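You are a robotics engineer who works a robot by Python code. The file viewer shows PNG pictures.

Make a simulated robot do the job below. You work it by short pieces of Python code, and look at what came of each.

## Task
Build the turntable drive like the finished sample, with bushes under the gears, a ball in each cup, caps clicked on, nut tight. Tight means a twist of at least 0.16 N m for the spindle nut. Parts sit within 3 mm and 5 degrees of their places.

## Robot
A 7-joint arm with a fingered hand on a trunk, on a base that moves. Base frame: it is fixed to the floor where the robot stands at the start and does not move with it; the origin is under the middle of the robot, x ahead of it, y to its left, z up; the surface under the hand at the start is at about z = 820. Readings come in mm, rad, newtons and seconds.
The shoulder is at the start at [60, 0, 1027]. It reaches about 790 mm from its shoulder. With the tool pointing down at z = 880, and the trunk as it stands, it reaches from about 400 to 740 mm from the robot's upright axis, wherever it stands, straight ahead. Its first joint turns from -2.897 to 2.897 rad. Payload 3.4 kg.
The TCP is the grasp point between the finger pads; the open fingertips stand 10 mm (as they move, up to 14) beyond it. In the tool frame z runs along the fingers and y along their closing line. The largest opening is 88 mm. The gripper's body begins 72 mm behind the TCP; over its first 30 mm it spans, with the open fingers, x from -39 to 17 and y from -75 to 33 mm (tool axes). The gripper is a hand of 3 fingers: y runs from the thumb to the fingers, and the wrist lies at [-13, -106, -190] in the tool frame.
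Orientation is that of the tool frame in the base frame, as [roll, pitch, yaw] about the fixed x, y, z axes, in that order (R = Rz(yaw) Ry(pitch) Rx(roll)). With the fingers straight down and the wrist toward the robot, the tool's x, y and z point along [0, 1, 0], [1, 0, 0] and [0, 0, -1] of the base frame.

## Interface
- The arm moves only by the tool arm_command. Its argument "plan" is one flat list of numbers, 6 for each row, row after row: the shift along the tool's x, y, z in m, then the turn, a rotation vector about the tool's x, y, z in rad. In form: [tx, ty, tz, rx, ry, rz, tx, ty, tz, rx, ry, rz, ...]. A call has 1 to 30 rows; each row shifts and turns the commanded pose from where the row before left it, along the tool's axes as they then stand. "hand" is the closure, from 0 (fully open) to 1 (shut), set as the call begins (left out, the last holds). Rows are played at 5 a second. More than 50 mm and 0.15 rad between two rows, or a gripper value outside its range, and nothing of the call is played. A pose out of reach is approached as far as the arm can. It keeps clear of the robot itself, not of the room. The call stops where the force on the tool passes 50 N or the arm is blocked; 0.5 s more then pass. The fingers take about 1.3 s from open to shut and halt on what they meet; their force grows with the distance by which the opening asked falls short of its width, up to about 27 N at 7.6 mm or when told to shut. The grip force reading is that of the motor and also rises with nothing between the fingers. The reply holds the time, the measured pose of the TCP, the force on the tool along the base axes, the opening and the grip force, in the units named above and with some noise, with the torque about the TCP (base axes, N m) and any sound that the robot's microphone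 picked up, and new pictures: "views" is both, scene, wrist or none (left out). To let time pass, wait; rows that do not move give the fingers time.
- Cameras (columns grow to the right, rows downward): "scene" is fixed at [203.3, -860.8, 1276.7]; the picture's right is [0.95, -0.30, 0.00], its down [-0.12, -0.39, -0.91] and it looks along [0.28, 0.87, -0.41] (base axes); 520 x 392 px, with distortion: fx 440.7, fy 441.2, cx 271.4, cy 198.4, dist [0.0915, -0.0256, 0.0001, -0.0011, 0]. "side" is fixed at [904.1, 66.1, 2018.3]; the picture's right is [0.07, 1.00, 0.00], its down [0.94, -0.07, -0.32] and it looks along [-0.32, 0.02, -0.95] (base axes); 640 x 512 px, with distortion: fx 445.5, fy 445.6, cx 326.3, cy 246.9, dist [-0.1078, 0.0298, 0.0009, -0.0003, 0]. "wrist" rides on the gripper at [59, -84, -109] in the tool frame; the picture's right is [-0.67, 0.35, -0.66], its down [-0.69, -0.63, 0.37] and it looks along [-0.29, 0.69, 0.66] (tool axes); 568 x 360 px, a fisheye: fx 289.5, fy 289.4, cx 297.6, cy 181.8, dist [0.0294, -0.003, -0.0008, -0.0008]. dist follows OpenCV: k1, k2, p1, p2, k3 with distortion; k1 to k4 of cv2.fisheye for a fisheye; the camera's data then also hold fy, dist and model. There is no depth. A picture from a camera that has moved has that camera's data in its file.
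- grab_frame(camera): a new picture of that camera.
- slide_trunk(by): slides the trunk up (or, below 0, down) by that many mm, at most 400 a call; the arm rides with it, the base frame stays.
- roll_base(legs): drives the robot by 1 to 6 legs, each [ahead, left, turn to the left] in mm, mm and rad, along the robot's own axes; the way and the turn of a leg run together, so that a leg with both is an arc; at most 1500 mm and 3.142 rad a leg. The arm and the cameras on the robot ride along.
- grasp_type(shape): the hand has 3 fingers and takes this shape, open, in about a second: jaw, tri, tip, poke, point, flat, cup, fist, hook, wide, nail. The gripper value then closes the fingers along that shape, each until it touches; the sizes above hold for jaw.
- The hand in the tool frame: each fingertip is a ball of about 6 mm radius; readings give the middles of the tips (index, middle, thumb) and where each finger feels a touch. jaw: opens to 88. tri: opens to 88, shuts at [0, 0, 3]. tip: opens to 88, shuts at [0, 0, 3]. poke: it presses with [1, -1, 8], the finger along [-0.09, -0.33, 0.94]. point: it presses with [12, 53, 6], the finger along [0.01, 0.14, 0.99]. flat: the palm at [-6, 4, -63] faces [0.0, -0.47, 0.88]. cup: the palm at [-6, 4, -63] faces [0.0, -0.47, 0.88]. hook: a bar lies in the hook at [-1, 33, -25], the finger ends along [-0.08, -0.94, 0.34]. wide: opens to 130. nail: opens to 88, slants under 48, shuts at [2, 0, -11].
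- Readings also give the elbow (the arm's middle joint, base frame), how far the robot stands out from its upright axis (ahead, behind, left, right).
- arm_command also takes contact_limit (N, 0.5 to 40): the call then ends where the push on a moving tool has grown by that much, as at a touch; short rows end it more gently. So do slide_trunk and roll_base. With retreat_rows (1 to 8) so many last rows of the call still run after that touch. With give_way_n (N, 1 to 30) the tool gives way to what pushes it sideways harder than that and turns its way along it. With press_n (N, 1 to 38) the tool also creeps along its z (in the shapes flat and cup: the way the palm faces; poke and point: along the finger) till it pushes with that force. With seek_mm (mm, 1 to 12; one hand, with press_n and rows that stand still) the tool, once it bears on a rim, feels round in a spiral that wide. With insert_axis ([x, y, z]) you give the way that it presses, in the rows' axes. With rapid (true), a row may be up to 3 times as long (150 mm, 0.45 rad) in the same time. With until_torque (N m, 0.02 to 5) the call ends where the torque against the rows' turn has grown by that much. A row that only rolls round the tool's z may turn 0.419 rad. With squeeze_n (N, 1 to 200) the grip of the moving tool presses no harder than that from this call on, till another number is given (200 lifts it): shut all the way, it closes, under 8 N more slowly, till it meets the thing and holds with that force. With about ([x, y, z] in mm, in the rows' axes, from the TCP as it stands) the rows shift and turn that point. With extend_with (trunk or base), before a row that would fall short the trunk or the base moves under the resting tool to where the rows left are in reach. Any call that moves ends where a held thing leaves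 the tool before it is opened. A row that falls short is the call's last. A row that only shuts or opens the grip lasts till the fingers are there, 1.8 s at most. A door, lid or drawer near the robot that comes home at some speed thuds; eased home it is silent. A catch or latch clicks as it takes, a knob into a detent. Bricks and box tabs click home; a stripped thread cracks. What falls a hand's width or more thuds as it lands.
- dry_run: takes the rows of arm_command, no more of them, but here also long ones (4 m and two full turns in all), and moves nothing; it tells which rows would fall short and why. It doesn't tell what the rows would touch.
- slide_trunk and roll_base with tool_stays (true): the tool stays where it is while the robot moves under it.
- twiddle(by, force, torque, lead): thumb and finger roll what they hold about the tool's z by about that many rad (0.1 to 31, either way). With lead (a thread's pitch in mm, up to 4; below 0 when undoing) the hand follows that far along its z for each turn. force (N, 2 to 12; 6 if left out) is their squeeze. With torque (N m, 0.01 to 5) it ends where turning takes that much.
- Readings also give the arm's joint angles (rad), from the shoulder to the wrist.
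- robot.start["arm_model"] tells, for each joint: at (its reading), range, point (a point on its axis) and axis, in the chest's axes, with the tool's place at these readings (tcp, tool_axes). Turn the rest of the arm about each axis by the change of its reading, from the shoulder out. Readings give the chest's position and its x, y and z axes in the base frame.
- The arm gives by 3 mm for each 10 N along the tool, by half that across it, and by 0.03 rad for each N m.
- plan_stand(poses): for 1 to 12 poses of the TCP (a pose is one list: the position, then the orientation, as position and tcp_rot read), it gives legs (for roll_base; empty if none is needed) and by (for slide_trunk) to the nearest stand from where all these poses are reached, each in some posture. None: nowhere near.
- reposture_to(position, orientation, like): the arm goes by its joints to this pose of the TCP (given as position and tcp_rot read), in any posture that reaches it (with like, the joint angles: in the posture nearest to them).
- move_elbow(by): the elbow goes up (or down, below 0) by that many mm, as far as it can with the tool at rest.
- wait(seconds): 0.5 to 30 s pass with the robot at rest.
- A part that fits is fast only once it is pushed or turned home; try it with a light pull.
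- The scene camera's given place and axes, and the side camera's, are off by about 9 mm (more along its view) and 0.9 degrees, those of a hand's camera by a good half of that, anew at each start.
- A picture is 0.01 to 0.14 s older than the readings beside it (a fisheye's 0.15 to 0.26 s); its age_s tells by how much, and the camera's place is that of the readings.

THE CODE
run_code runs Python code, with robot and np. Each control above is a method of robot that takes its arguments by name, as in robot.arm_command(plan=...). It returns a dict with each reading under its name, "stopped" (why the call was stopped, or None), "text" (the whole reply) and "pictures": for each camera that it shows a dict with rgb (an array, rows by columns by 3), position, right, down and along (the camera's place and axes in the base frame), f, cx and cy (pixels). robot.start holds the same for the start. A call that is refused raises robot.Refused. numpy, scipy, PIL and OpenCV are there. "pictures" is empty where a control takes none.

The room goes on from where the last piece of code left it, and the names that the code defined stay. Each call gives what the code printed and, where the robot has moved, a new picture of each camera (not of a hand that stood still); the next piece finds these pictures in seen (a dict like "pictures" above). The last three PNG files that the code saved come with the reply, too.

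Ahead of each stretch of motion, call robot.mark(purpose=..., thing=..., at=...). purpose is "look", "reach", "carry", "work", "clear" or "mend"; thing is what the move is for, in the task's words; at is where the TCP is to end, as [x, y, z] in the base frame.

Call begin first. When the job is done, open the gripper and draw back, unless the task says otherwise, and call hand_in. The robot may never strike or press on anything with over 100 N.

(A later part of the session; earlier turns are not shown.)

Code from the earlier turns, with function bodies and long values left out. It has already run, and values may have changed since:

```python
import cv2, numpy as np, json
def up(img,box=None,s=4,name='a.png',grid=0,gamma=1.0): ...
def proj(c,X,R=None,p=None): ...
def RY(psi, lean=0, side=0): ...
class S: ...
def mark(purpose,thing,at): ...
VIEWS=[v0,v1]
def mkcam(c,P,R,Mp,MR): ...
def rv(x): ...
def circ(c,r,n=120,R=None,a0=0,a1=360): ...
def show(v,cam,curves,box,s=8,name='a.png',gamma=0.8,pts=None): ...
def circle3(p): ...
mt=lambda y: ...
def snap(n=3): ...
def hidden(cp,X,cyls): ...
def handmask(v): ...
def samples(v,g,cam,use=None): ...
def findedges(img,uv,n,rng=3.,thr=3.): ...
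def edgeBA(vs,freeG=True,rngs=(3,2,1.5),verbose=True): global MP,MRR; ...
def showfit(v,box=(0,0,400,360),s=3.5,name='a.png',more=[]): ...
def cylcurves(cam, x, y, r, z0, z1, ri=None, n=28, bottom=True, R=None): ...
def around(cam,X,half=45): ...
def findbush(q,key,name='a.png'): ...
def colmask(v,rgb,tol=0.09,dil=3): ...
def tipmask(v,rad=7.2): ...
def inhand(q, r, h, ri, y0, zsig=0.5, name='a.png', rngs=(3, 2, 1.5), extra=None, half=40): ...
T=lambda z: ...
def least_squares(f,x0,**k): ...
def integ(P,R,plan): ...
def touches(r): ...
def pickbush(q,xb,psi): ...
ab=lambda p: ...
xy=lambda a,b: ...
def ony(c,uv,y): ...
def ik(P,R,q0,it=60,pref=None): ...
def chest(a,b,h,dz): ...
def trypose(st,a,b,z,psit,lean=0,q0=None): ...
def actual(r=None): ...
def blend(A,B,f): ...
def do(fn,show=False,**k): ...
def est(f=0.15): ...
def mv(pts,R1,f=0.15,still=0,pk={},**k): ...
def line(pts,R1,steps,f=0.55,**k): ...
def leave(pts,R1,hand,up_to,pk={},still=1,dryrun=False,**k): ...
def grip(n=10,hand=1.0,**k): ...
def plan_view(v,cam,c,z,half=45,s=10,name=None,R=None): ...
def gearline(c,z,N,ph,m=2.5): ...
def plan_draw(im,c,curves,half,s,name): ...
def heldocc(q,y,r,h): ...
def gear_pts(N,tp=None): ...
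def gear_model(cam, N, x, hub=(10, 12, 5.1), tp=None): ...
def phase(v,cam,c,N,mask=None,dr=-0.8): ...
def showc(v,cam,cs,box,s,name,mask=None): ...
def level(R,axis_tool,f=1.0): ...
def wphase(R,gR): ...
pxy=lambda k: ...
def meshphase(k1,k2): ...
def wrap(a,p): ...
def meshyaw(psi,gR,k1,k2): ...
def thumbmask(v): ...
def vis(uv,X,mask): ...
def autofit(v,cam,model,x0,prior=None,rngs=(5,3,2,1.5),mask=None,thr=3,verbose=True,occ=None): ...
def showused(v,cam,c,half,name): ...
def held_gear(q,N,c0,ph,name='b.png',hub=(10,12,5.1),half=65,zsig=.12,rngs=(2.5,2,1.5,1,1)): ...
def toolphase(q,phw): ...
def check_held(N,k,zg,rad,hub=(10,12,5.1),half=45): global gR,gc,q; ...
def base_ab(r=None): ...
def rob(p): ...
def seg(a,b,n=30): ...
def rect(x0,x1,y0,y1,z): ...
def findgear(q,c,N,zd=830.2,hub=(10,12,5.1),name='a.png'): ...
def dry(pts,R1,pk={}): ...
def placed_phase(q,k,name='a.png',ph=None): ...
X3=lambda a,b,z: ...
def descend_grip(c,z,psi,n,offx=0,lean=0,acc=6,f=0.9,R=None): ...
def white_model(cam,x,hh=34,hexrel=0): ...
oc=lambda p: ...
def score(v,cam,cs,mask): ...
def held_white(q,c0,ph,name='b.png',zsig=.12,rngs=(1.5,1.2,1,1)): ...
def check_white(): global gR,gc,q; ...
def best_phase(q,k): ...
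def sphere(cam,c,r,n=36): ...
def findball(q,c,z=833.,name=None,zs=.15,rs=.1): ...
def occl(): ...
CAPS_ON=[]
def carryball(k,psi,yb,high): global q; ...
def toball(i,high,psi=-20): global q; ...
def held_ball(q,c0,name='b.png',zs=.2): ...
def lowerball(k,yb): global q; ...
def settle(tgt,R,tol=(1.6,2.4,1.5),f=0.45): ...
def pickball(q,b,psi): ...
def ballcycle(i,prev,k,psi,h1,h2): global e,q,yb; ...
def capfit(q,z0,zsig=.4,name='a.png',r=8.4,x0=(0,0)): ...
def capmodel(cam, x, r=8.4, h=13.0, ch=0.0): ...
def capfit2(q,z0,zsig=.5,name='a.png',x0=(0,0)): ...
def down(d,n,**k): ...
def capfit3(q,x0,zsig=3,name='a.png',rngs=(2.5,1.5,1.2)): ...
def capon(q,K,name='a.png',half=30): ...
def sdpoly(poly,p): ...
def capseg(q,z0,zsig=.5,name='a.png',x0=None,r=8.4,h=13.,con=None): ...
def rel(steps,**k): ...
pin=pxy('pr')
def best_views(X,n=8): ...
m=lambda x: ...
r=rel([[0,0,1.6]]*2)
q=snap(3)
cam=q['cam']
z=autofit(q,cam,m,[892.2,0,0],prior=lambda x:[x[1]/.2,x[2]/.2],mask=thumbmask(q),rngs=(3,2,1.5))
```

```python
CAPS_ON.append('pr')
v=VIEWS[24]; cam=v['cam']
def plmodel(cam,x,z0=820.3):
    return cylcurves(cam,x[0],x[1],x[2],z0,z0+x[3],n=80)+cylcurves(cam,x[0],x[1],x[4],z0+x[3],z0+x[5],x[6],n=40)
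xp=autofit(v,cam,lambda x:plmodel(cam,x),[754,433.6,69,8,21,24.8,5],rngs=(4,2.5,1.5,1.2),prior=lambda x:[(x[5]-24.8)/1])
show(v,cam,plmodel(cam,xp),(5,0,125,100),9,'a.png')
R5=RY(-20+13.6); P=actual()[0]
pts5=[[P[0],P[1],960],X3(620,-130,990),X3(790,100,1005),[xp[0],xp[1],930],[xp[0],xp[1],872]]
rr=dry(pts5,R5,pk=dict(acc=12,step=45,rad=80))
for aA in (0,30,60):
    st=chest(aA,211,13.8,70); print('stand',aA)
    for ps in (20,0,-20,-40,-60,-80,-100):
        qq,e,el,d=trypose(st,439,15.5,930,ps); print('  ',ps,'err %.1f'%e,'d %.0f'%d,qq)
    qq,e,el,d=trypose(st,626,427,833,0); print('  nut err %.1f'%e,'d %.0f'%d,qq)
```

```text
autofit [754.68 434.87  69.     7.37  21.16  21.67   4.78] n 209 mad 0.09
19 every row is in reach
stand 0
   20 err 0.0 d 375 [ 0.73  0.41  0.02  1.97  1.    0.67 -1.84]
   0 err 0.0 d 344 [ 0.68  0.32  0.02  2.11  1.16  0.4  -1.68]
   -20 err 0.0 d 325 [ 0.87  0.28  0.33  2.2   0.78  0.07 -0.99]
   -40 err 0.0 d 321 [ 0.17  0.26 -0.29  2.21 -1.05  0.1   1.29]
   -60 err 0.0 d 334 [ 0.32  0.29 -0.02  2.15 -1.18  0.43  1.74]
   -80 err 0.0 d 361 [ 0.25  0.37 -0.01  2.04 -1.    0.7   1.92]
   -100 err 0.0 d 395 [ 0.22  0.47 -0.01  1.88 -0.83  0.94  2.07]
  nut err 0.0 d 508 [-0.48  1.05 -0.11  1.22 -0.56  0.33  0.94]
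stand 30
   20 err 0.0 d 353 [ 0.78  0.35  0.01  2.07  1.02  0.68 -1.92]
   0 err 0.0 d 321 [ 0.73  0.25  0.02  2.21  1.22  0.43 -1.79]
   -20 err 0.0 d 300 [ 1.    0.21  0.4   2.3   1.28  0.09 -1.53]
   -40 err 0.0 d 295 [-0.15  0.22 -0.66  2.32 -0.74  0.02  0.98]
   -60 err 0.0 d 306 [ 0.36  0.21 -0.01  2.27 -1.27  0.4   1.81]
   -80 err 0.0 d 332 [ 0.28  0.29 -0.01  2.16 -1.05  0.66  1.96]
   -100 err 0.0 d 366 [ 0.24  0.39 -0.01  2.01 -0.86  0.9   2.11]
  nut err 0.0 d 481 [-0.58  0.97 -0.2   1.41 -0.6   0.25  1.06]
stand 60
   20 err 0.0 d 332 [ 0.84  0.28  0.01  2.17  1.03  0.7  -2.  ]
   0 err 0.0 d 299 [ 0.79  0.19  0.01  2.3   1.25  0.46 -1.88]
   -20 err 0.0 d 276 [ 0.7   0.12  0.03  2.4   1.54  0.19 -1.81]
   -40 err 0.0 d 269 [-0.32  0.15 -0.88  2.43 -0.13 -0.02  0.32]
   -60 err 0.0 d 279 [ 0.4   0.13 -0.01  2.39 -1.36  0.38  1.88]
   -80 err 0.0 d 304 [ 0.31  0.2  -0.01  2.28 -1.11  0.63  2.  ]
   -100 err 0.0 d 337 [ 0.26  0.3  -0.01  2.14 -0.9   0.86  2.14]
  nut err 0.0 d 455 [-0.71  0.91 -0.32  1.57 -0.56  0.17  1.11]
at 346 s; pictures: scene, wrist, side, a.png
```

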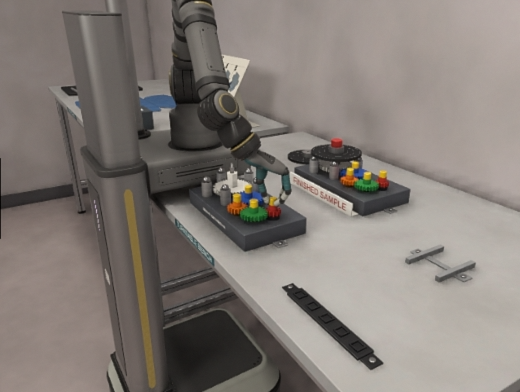

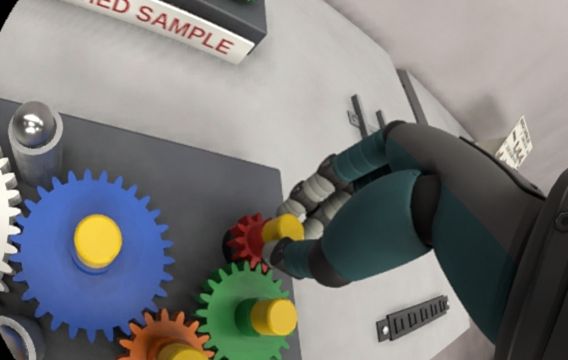

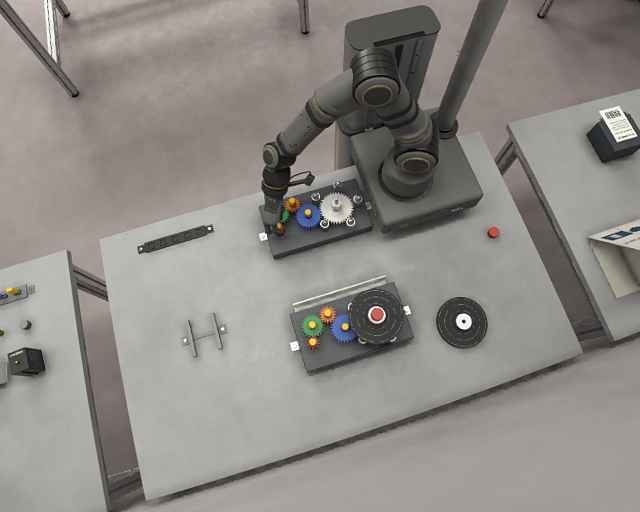

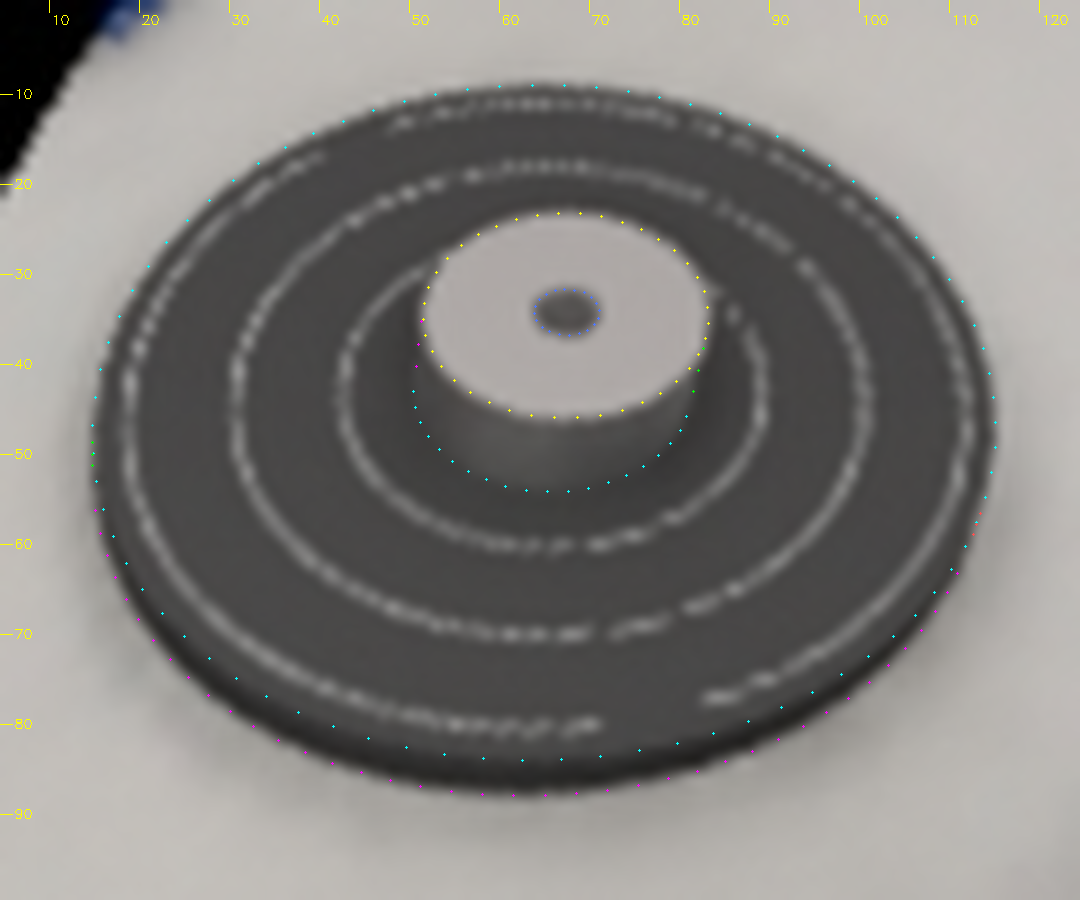

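```python
R5=RY(35+13.6); P=actual()[0]
c5=xp[:2]-(R5@np.array([-1,0,0]))[:2]
pts5=[[P[0],P[1],960],X3(620,-130,990),X3(790,100,1005),np.r_[c5,930],np.r_[c5,868]]
rr=dry(pts5,R5,pk=dict(acc=12,step=45,rad=80,rot=(.1,.9)))
if 'every row' in rr['text']:
    mark('clear','fourth cap',P+[0,0,25])
    do('arm_command',plan=[0.]*6,hand=0.68)
    rel([[0,0,9],[0,0,16]])
    mark('reach','platter',np.r_[c5,840])
    r=mv(pts5,R5,f=0.5,hand=0.25,pk=dict(acc=12,step=45,rad=80,rot=(.1,.9)))
    q=snap(3); cam=q['cam']
    def plvis(cam,x,z0=820.3): return cylcurves(cam,x[0],x[1],69,z0,z0+x[2],n=80)+cylcurves(cam,x[0],x[1],x[3],z0+x[2],z0+x[4],x[5],n=40)
    xq=autofit(q,cam,lambda x:plvis(cam,x),[xp[0],xp[1],7.5,21,22,4.8],rngs=(5,3,2,1.5),mask=handmask(q))
    show(q,cam,[S.used],(130,110,400,360),4,'a.png')
```

```text
19 every row is in reach
t 347.3 P [473.6 -44.7 903.4] yaw -22.7 z [-0.002, 0.003, -1.0] F [-0.7, -0.4, -0.2] T [-0.01, 0.02, 0.07] gap 26.8 grip 0.1 stop: None
    mean force: [0.2, 0.88, -0.63] | joints allow a turn about the tool's z of: [0.524, -2.967]
    act-cmd [ 0.25 -1.63  0.  ]
t 348.3 P [472.2 -42.8 927.8] yaw -22.7 z [-0.002, 0.003, -1.0] F [0.4, 0.7, -0.3] T [-0.01, -0.02, 0.03] gap 26.3 grip 0.0 stop: None
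    joints allow a turn about the tool's z of: [0.698, -2.967]
    act-cmd [-0.98 -0.13 -0.76]
t 353.2 P [755.  435.  868.1] yaw 48.7 z [0.003, -0.003, -1.0] F [0.7, -0.5, 0.9] T [0.01, -0.01, 0.02] gap 68.8 grip 0.0 stop: None
    joints allow a turn about the tool's z of: [6.283, -3.142]
    act-cmd [ 1.44 -1.46  0.44]
    n 19 aim [753.93 435.54 868.  ] act-aim [ 1.02 -0.9   0.49] q [0.876, 0.644, 0.81, 2.18, 0.649, 0.056, -1.529]
view 103 meas [755.  435.  868.1] fk [756.   434.27 869.08] cam [754.81 435.94 867.35]
autofit [754.06 433.18   7.29  21.12  21.41   5.24] n 145 mad 0.09
at 353 s; pictures: scene, wrist, side, a.png
```

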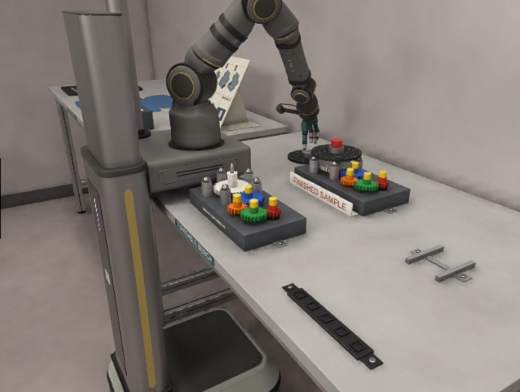

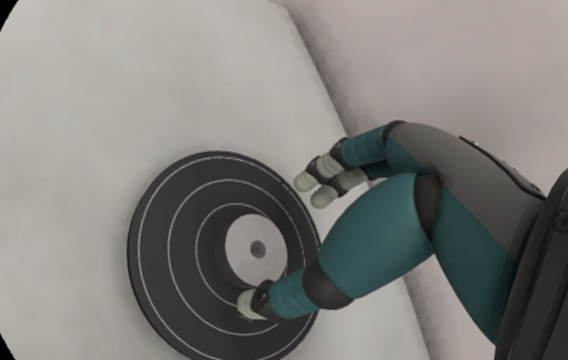

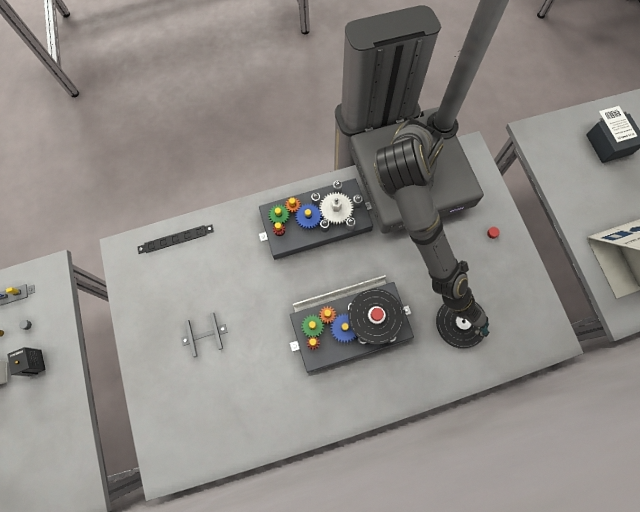

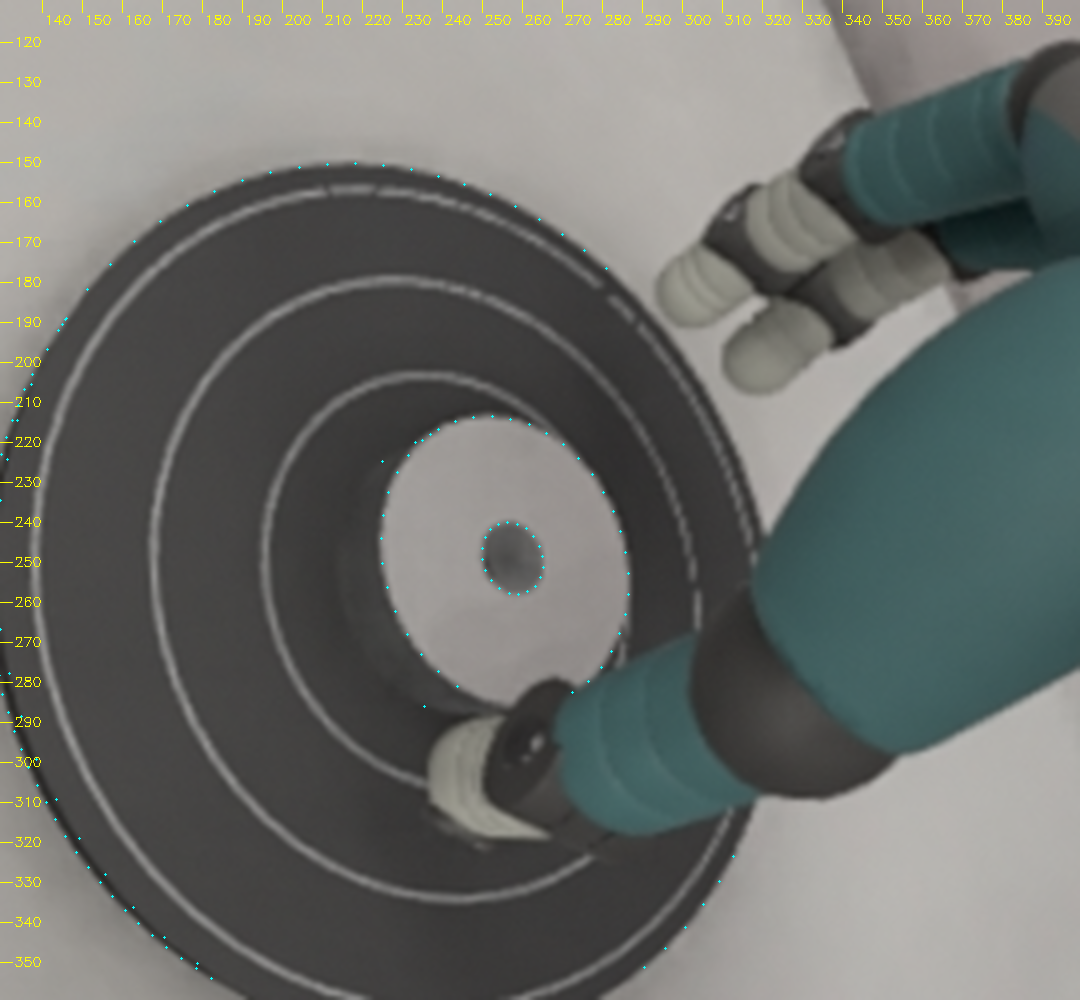

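```python
tgt=np.r_[xq[:2],840.0]-R5@np.array([-1,0,0])
mv([tgt],R5,f=0.55,pk=dict(acc=6))
q=snap(2); P,Rq=q['T']; cam=q['cam']
xr=autofit(q,cam,lambda x:plvis(cam,[x[0],x[1],7.3,21.1,21.4,5.2]),xq[:2],rngs=(4,3,2,1.5),mask=handmask(q))
e=Rq.T@(np.r_[xr,839.6]-P)-[-1,0,0]; print(e,P)
if np.abs(e).max()<3:
    e=np.where(np.abs(e)>0.8,0.7*e,0)
    r=do('arm_command',plan=[float(t) for t in np.r_[e/1000,0,0,0]]+[0.]*6*5,hand=1.0,squeeze_n=13)
    if r['grip_force']<8: r=grip(13)
    tt=touches(r); print(r['fingertips'],tt, circle3(tt) if len(tt)==3 else None)
    q=snap(3); P,Rq=q['T']; cam=q['cam']
    xr=autofit(q,cam,lambda x:plvis(cam,[x[0],x[1],7.3,21.1,21.4,5.2]),xr,rngs=(4,3,2,1.5),mask=handmask(q))
    print(Rq.T@(np.r_[xr,841.7]-P)); show(q,cam,[S.used],(130,110,400,360),4,'a.png')
```

```text
t 354.3 P [753.2 433.4 838.7] yaw 48.8 z [-0.001, -0.003, -1.0] F [-0.2, 0.3, 0.0] T [0.02, 0.05, 0.0] gap 68.8 grip 0.0 stop: None
    joints allow a turn about the tool's z of: [6.283, -3.142]
    act-cmd [ 0.63 -1.61 -1.27]
    n 4 aim [753.31 433.84 840.  ] act-aim [-0.22 -1.15 -1.31] q [0.897, 0.782, 0.813, 2.168, 0.593, -0.033, -1.573]
view 104 meas [753.2 433.4 838.7] fk [754.08 431.98 838.89] cam [751.94 432.62 838.08]
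autofit [754.09 433.45] n 126 mad 0.12
[ 0.75  1.26 -1.05] [753.07 432.67 838.56]
t 356.1 P [753.9 434.3 838.2] yaw 48.5 z [-0.001, -0.003, -1.0] F [0.9, -0.9, 0.3] T [-0.01, 0.01, -0.02] gap 39.7 grip 3.1 stop: None
    mean force: [0.01, 0.08, 0.06] | touch: [-, -, [-0.2, -24.2, 3.6]] | joints allow a turn about the tool's z of: [6.283, -3.142]
    act-cmd [ 0.38 -1.23 -1.86]
t 356.8 P [754.2 434.6 838.1] yaw 48.8 z [0.0, -0.003, -1.0] F [0.7, -0.1, 1.0] T [0.03, -0.04, -0.02] gap 32.8 grip 9.2 stop: None
    mean force: [-0.27, -0.26, 0.2] | touch: [[3.7, 18.2, 2.6], [-8.7, 17.2, 4.1], [0.1, -22.4, 2.4]] | joints allow a turn about the tool's z of: [6.283, -3.142]
    act-cmd [ 0.6  -0.67 -1.37]
    tips [[4.4, 21.3, 2.8], [-9.8, 21.2, 4.4], [1.0, -25.0, 3.4]]
[[4.4, 21.3, 2.8], [-9.8, 21.2, 4.4], [1.0, -25.0, 3.4]] [[3.7, 18.2, 2.6], [-8.7, 17.2, 4.1], [0.1, -22.4, 2.4]] (array([-0.92, -1.85]), np.float64(20.575819576050797))
view 105 meas [754.2 434.6 838.1] fk [754.49 433.14 839.82] cam [752.08 434.42 838.15]
autofit [753.17 431.71] n 103 mad 0.21
[-1.24 -2.04 -3.  ]
at 357 s; pictures: scene, wrist, side, a.png
```

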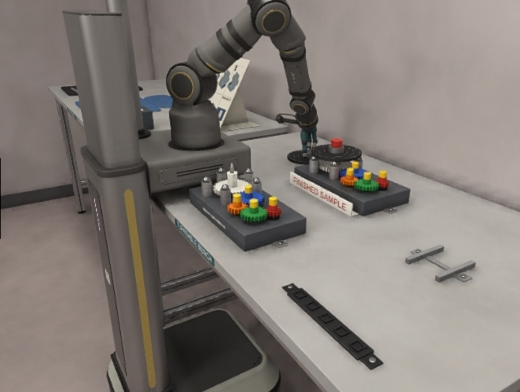

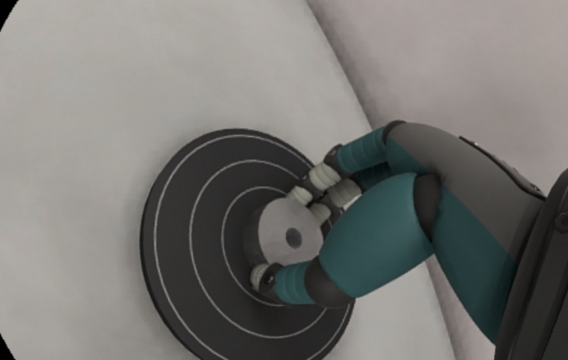

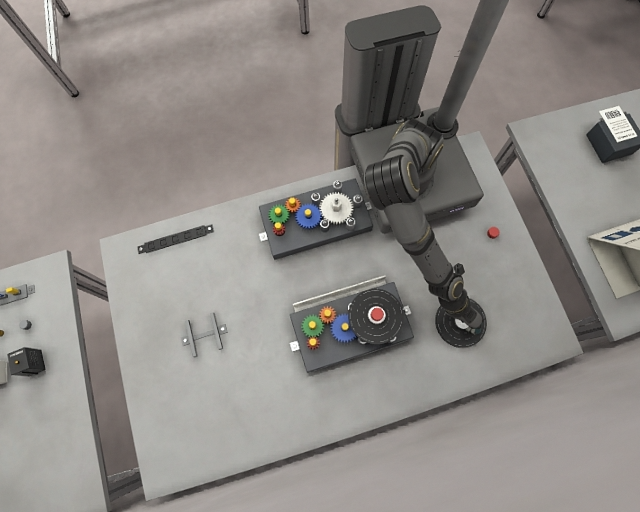

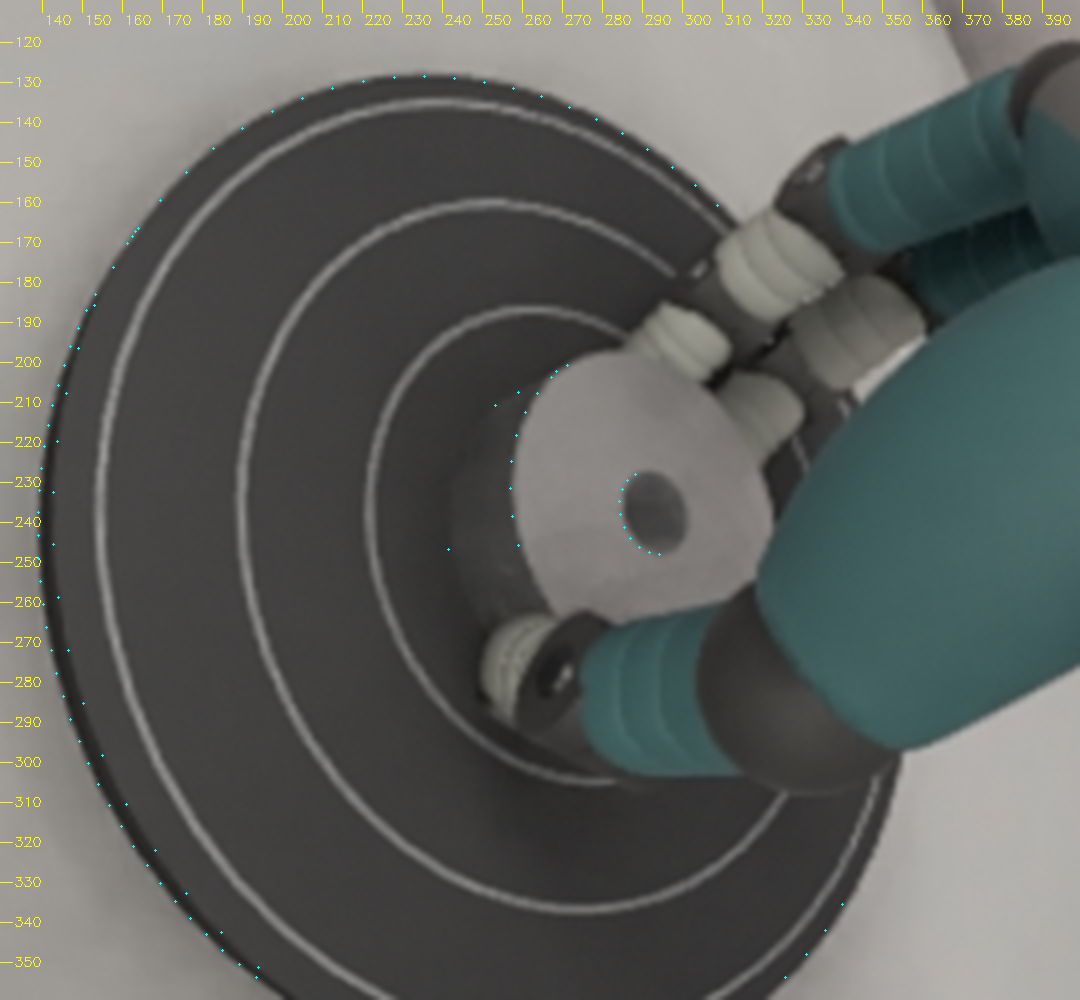

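```python
pin=pxy('ps'); P=actual()[0]
mark('carry','platter onto the spindle',np.r_[pin,924.5])
r=mv([[P[0],P[1],965]],R5,f=0.5,pk=dict(acc=9),still=2)
def plfit(q,x0,name='a.png',rngs=(5,3,2,1.5)):
    cam=mkcam(q,np.zeros(3),np.eye(3),MP,MRR)
    def m(x):
        Rt=rv([x[3],x[4],0]); c=np.array(x[:3]); cp=Rt.T@(np.array(cam['position'])-c); a0=np.degrees(np.arctan2(cp[1],cp[0]))
        cs=[circ([0,0,0],21.1,60,a1=354),circ([0,0,0],5.2,20,a1=342),circ([0,0,14.1],69,70,a0=a0+60,a1=a0+300),circ([0,0,21.4],69,30,a0=a0-42,a1=a0+42)]
        return [k@Rt.T+c for k in cs]
    mk=thumbmask(q); t=q['tips']
    for i in (0,1):
        uv=proj(cam,t[i])[0]; cv2.line(mk,tuple(int(k) for k in uv+[10,-16]),tuple(int(k) for k in uv+[45,-45]),1,34)
    x=autofit(q,cam,m,x0,rngs=rngs,mask=mk,prior=lambda x:[(x[2]-x0[2])/1.0])
    show(q,cam,[S.used],(130,110,400,360),4,name,0.7)
    ax=rv([x[3],x[4],0])[:,2]; P,Rq=q['T']; print('tilt deg',np.degrees(x[3:]),'top',x[:3],'| base top',P+Rq@x[:3],'bottom',P+Rq@(x[:3]+21.4*ax),'axis',Rq@ax)
    return x,ax
xa,_=plfit(VIEWS[-1],[-1.2,-2,-3,0,0],'b.png')
q=snap(3); xpl,axp=plfit(q,xa)
```

```text
t 358.9 P [753.3 434.2 967.6] yaw 48.5 z [-0.001, -0.003, -1.0] F [-0.3, 0.9, -0.9] T [-0.01, 0.02, 0.0] gap 32.2 grip 12.9 stop: None
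    mean force: [0.03, 0.03, -2.13] | touch: [[4.4, 17.3, 2.8], [-8.4, 16.6, 3.9], [0.1, -22.0, 2.4]] | joints allow a turn about the tool's z of: [0.349, -2.967]
    act-cmd [ 0.13 -0.53  1.78]
    n 10 aim [753.59 434.05 965.  ] act-aim [-0.02 -0.42  2.55] q [0.904, 0.241, 0.829, 2.173, 0.677, 0.389, -1.321]
autofit [-1.18 -2.26 -3.86 -0.    0.  ] n 99 mad 0.07
tilt deg [-0.16  0.06] top [-1.18 -2.26 -3.86] | base top [752.99 431.59 842.55] bottom [753.03 431.6  821.15] axis [ 0.  0. -1.]
view 106 meas [753.3 434.2 967.6] fk [754.95 433.07 967.71] cam [752.   433.82 966.76]
autofit [-1.39 -2.82 -3.39  0.    0.03] n 102 mad 0.09
tilt deg [0.18 1.44] top [-1.39 -2.82 -3.39] | base top [752.6  430.66 970.76] bottom [752.13 430.91 949.37] axis [-0.02  0.01 -1.  ]
at 359 s; pictures: scene, wrist, side, b.png, a.png
```

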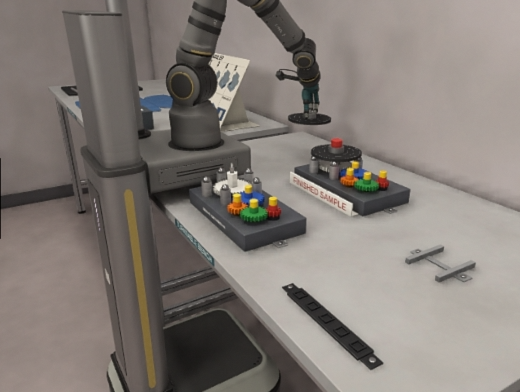

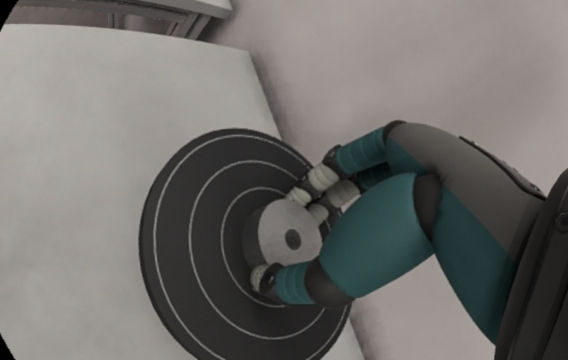

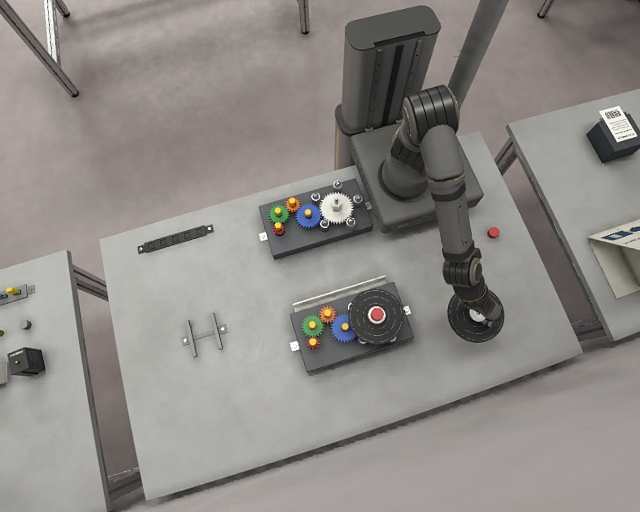

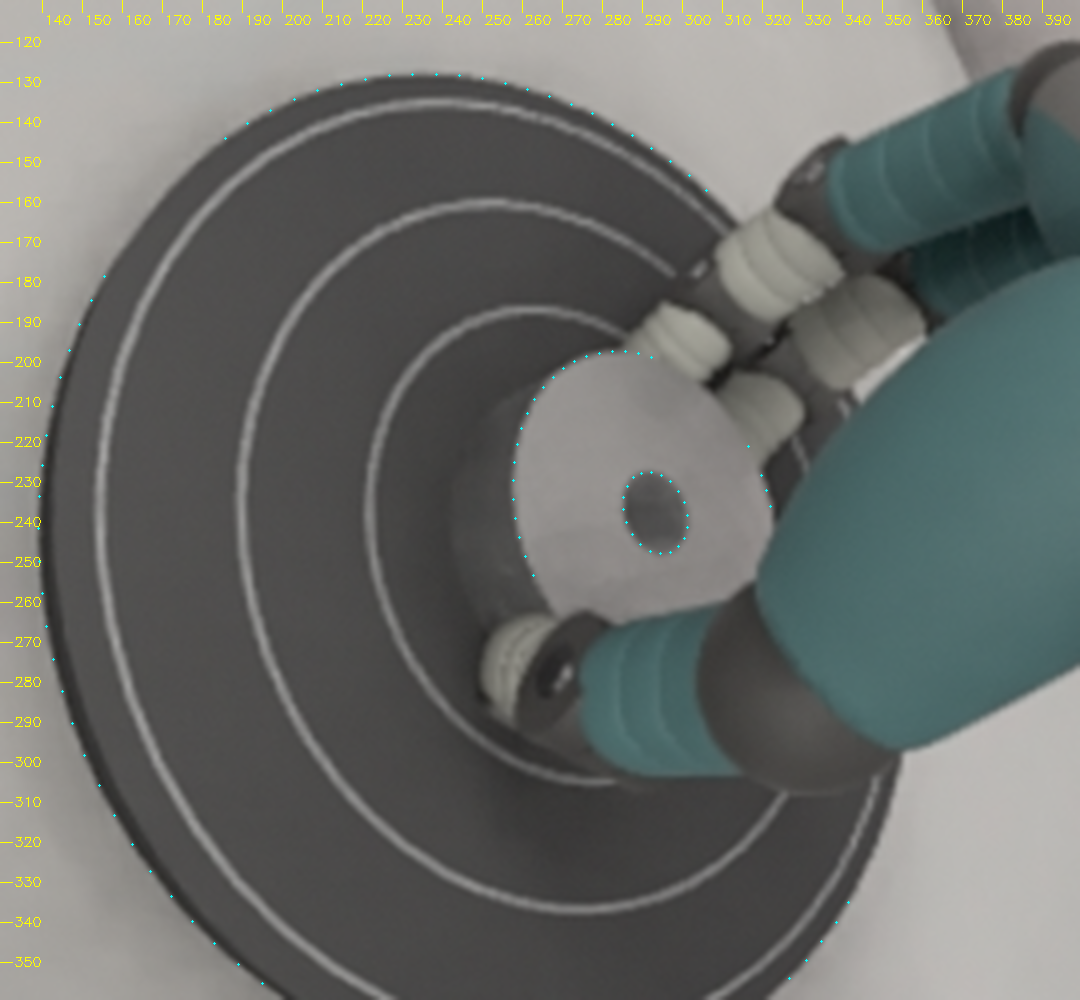

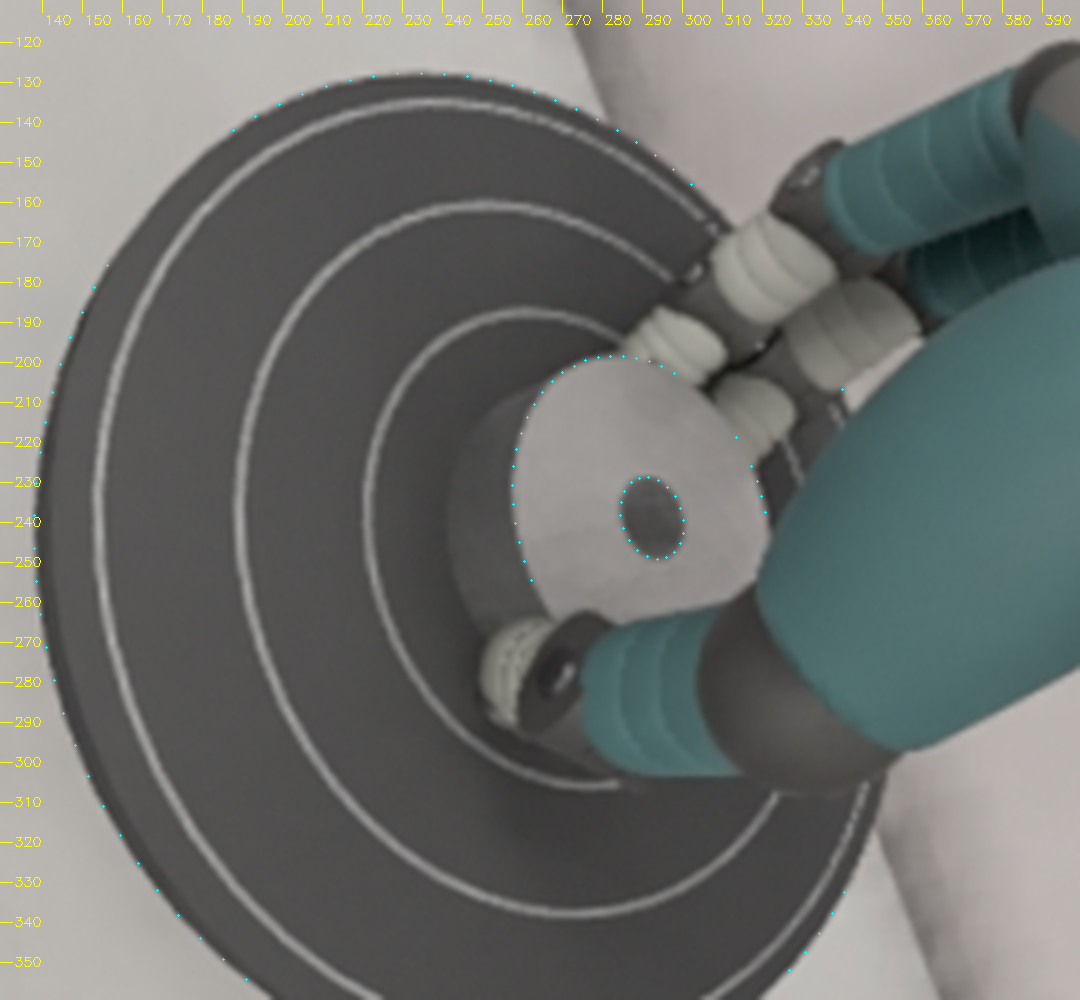

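```python
r=do('roll_base',legs=[[-350.,0.,0.]]); print(base_ab())
q=snap(2); xpl,axp=plfit(q,xpl,'b.png')
off=xpl[:3]+14*axp; R=level(RY(13.6+3),-axp,1.0); P=actual()[0]
TP=lambda zb:np.r_[pin,zb+7.4]-R@off    # zb: height of the platter's underside; aligns the mouth of its bore
pts=[TP(958),TP(943)]
rr=dry(pts,R,pk=dict(acc=9,rad=25))
if 'every row' in rr['text'] and P[2]>960:
    r=mv(pts,R,f=0.3,pk=dict(acc=9,rad=25))
    q=snap(3); xpl,axp=plfit(q,xpl,'a.png'); up(q['f32'],None,2,'c.png')
```

```text
t 361.5 P [418.  352.2 967.1] yaw 48.5 z [-0.001, -0.003, -1.0] F [-0.2, -0.4, -2.2] T [0.04, 0.02, 0.0] gap 32.2 grip 13.5 stop: None
    touch: [[3.8, 17.8, 3.4], [-9.1, 17.3, 3.8], [-0.4, -21.8, 1.4]]
(array([ 29.37, 209.88]), np.float64(0.22779503210314545), 1097.0, array([ 29.37, 207.72]), np.float64(0.09369130362667555), [512.0, 278.0, 260.0, 269.0])
view 107 meas [418.  352.2 967.1] fk [420.66 350.11 966.58] cam [418.52 351.73 966.12]
autofit [-1.42 -2.82 -3.37  0.    0.03] n 102 mad 0.10
tilt deg [0.21 1.46] top [-1.42 -2.82 -3.37] | base top [418.26 348.3  969.98] bottom [417.8  348.55 948.59] axis [-0.02  0.01 -1.  ]
10 every row is in reach
t 363.9 P [427.5 120.  961.4] yaw 16.7 z [0.017, -0.021, -1.0] F [0.2, -0.4, -2.2] T [0.02, 0.01, -0.01] gap 32.2 grip 13.2 stop: None
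    touch: [[3.3, 17.5, 2.9], [-8.5, 17.0, 4.4], [0.1, -21.9, 2.3]] | joints allow a turn about the tool's z of: [0.349, -3.142]
    act-cmd [ 1.72 -0.82  0.17]
    n 10 aim [425.64 120.42 961.  ] act-aim [ 1.59 -0.88  0.25] q [1.281, 0.216, 0.609, 2.182, 0.846, 0.4, -1.503]
view 108 meas [427.5 120.  961.4] fk [428.05 119.07 961.32] cam [425.43 118.52 960.99]
autofit [-1.59 -2.8  -3.4   0.01  0.03] n 99 mad 0.10
tilt deg [0.4  1.62] top [-1.59 -2.8  -3.4 ] | base top [424.72 116.94 964.65] bottom [424.74 117.   943.25] axis [ 0.  0. -1.]
at 364 s; pictures: scene, wrist, side, b.png, a.png, c.png
```

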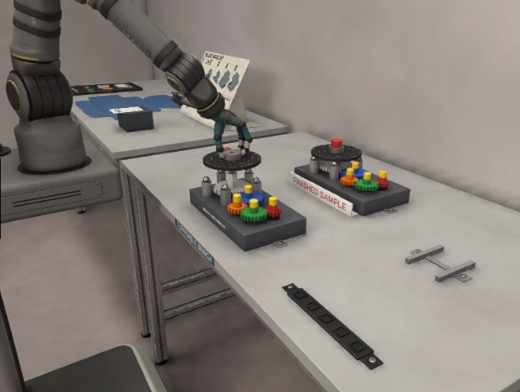

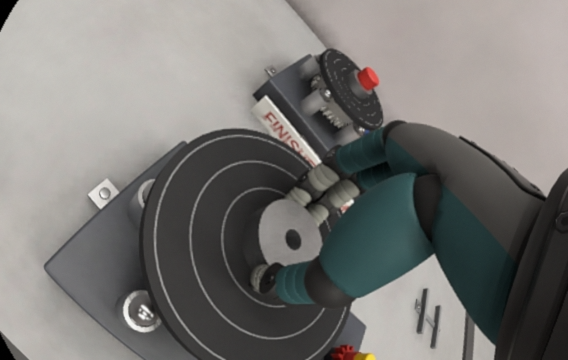

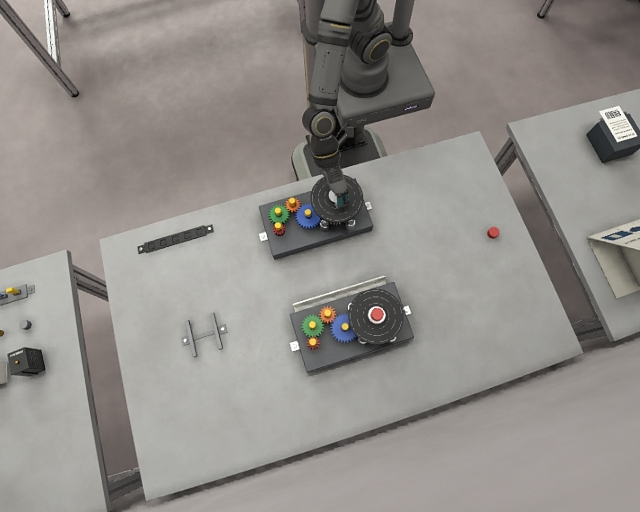

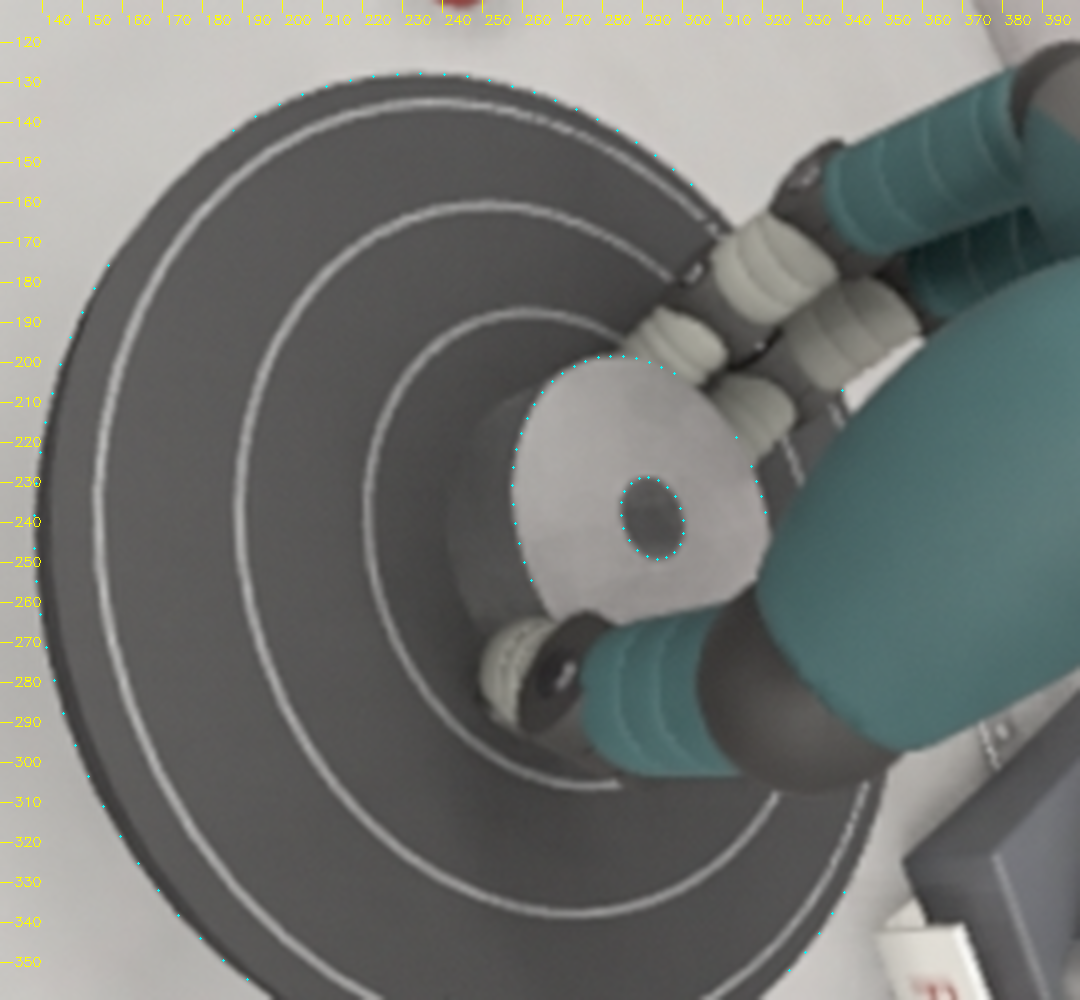

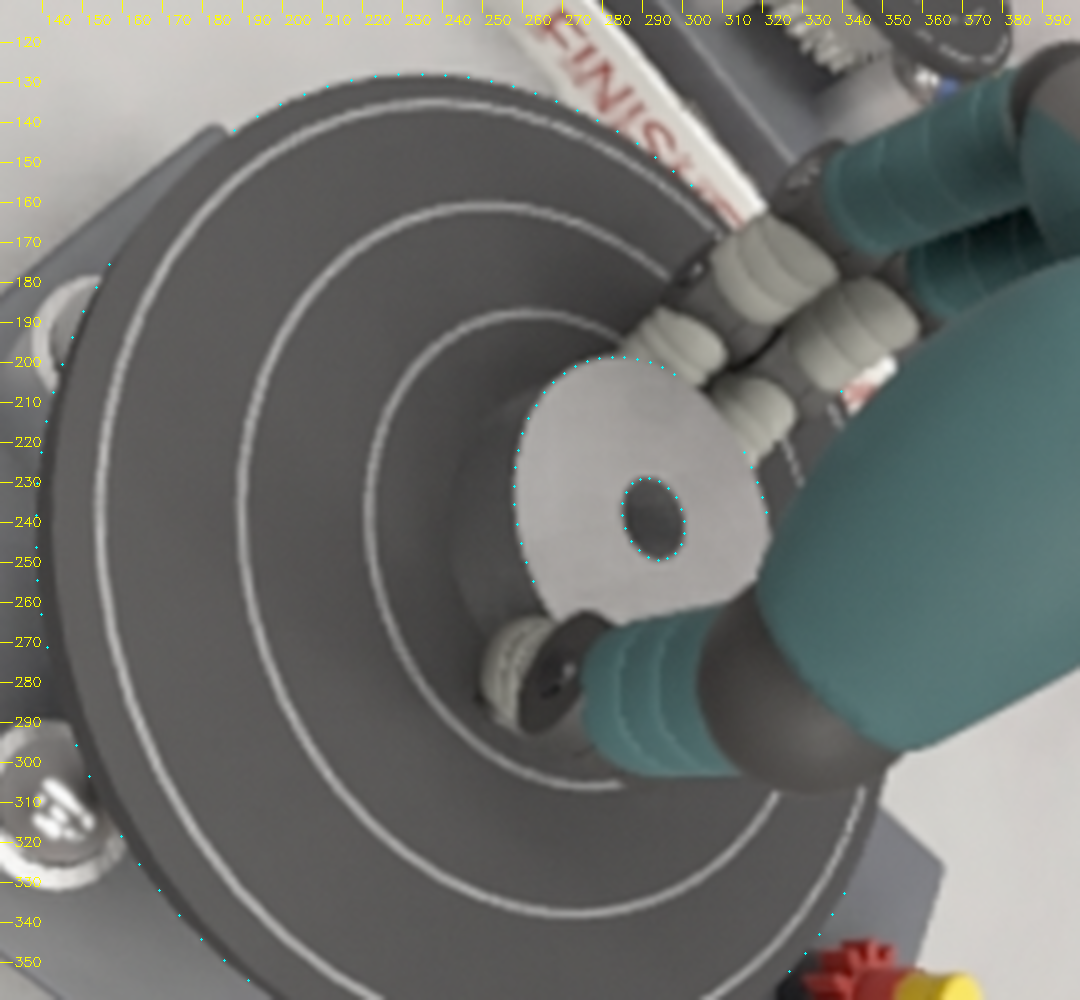

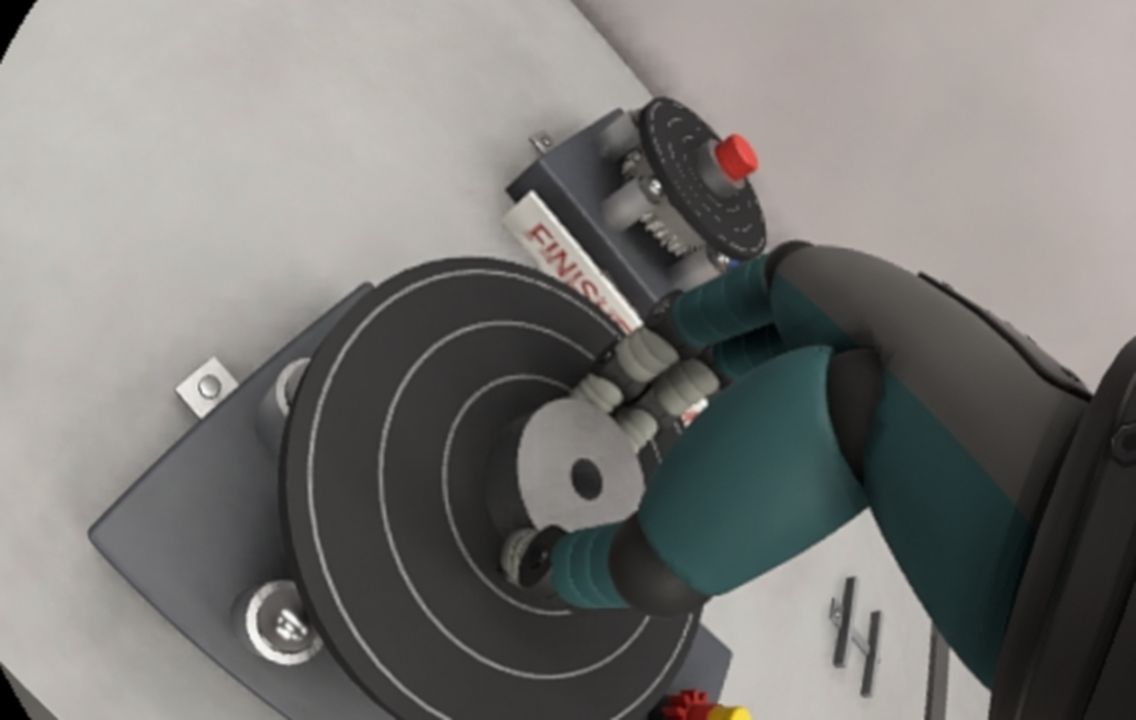

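```python
def plocc(q,x,ax):
    P,Rq=q['T']; c=P+Rq@x[:3]; return [(c[0],c[1],72,c[2]-23,c[2]-13),(c[0],c[1],23,c[2]-14,c[2]+1)]
def plcheck(n=3,name='a.png'):
    global xpl,axp
    q=snap(n); xpl,axp=plfit(q,xpl,name); q['extra']=occl()+plocc(q,xpl,axp); edgeBA([q],freeG=False); P,Rq=q['T']
    b=P+Rq@(xpl[:3]+21.4*axp); m_=P+Rq@(xpl[:3]+14*axp); print('underside',b,'bore mouth err',m_[:2]-pin,'axis',Rq@axp); return q,b,m_[:2]-pin
q=VIEWS[-1]; q['extra']=occl()+plocc(q,xpl,axp); edgeBA([q],freeG=False); P,Rq=q['T']
b=P+Rq@(xpl[:3]+21.4*axp); print(b,b[:2]-pin,Rq@axp)
show(q,q['cam'],[],(0,100,400,360),3,'b.png',pts=q['edges'])
```

```text
n 67 mad 0.38 D [ 0.03  1.18 -0.43 -0.01  0.   -0.01] T [427.03 120.38 960.81]
[424.77 118.18 942.83] [ 1.46 -0.14] [ 0.  0. -1.]
at 364 s; pictures: b.png
```

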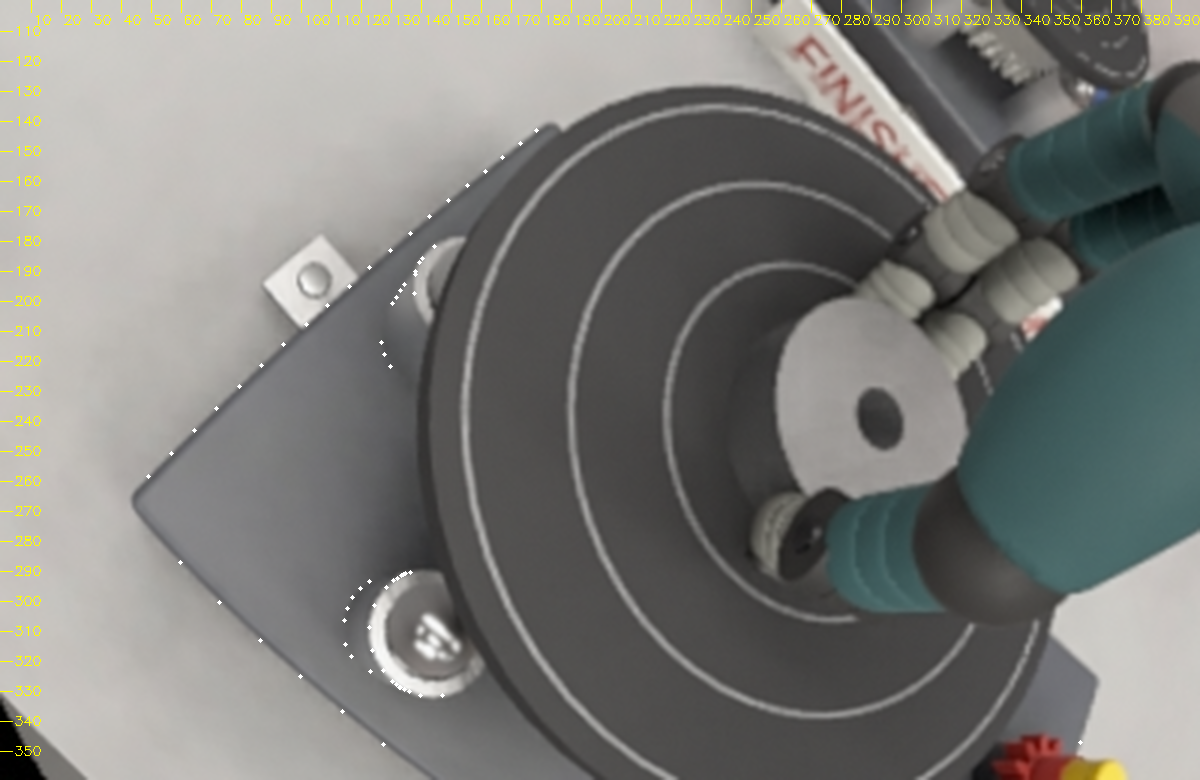

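```python
off=xpl[:3]+14*axp; R=level(RY(16.6),-axp,1.0)
r=line([TP(932)],R,[3],f=0.45,contact_limit=4)
q,b,e=plcheck()
```

```text
t 365.0 P [425.9 121.6 949.8] yaw 16.8 z [0.017, -0.022, -1.0] F [1.1, 0.1, -2.2] T [0.04, 0.0, 0.02] gap 32.5 grip 12.9 stop: None
    touch: [[3.5, 16.9, 2.8], [-8.6, 16.4, 2.1], [-0.2, -22.1, 2.7]] | joints allow a turn about the tool's z of: [0.349, -3.142]
    act-cmd [ 0.63  0.8  -0.82]
    aim [425.58 120.57 949.97] act-aim [ 0.04  0.73 -0.68]
view 109 meas [425.9 121.6 949.8] fk [426.44 120.99 948.99] cam [423.94 121.61 948.53]
autofit [-1.48 -3.06 -3.57  0.    0.01] n 99 mad 0.07
tilt deg [0.03 0.75] top [-1.48 -3.06 -3.57] | base top [422.86 119.18 952.68] bottom [423.1  119.   931.29] axis [ 0.01 -0.01 -1.  ]
n 55 mad 0.37 D [-0.13  0.12 -0.16 -0.01  0.    0.  ] T [425.3  121.52 948.95]
underside [422.97 119.12 931.13] bore mouth err [-0.41  0.85] axis [ 0.01 -0.01 -1.  ]
at 365 s; pictures: scene, wrist, side, a.png
```

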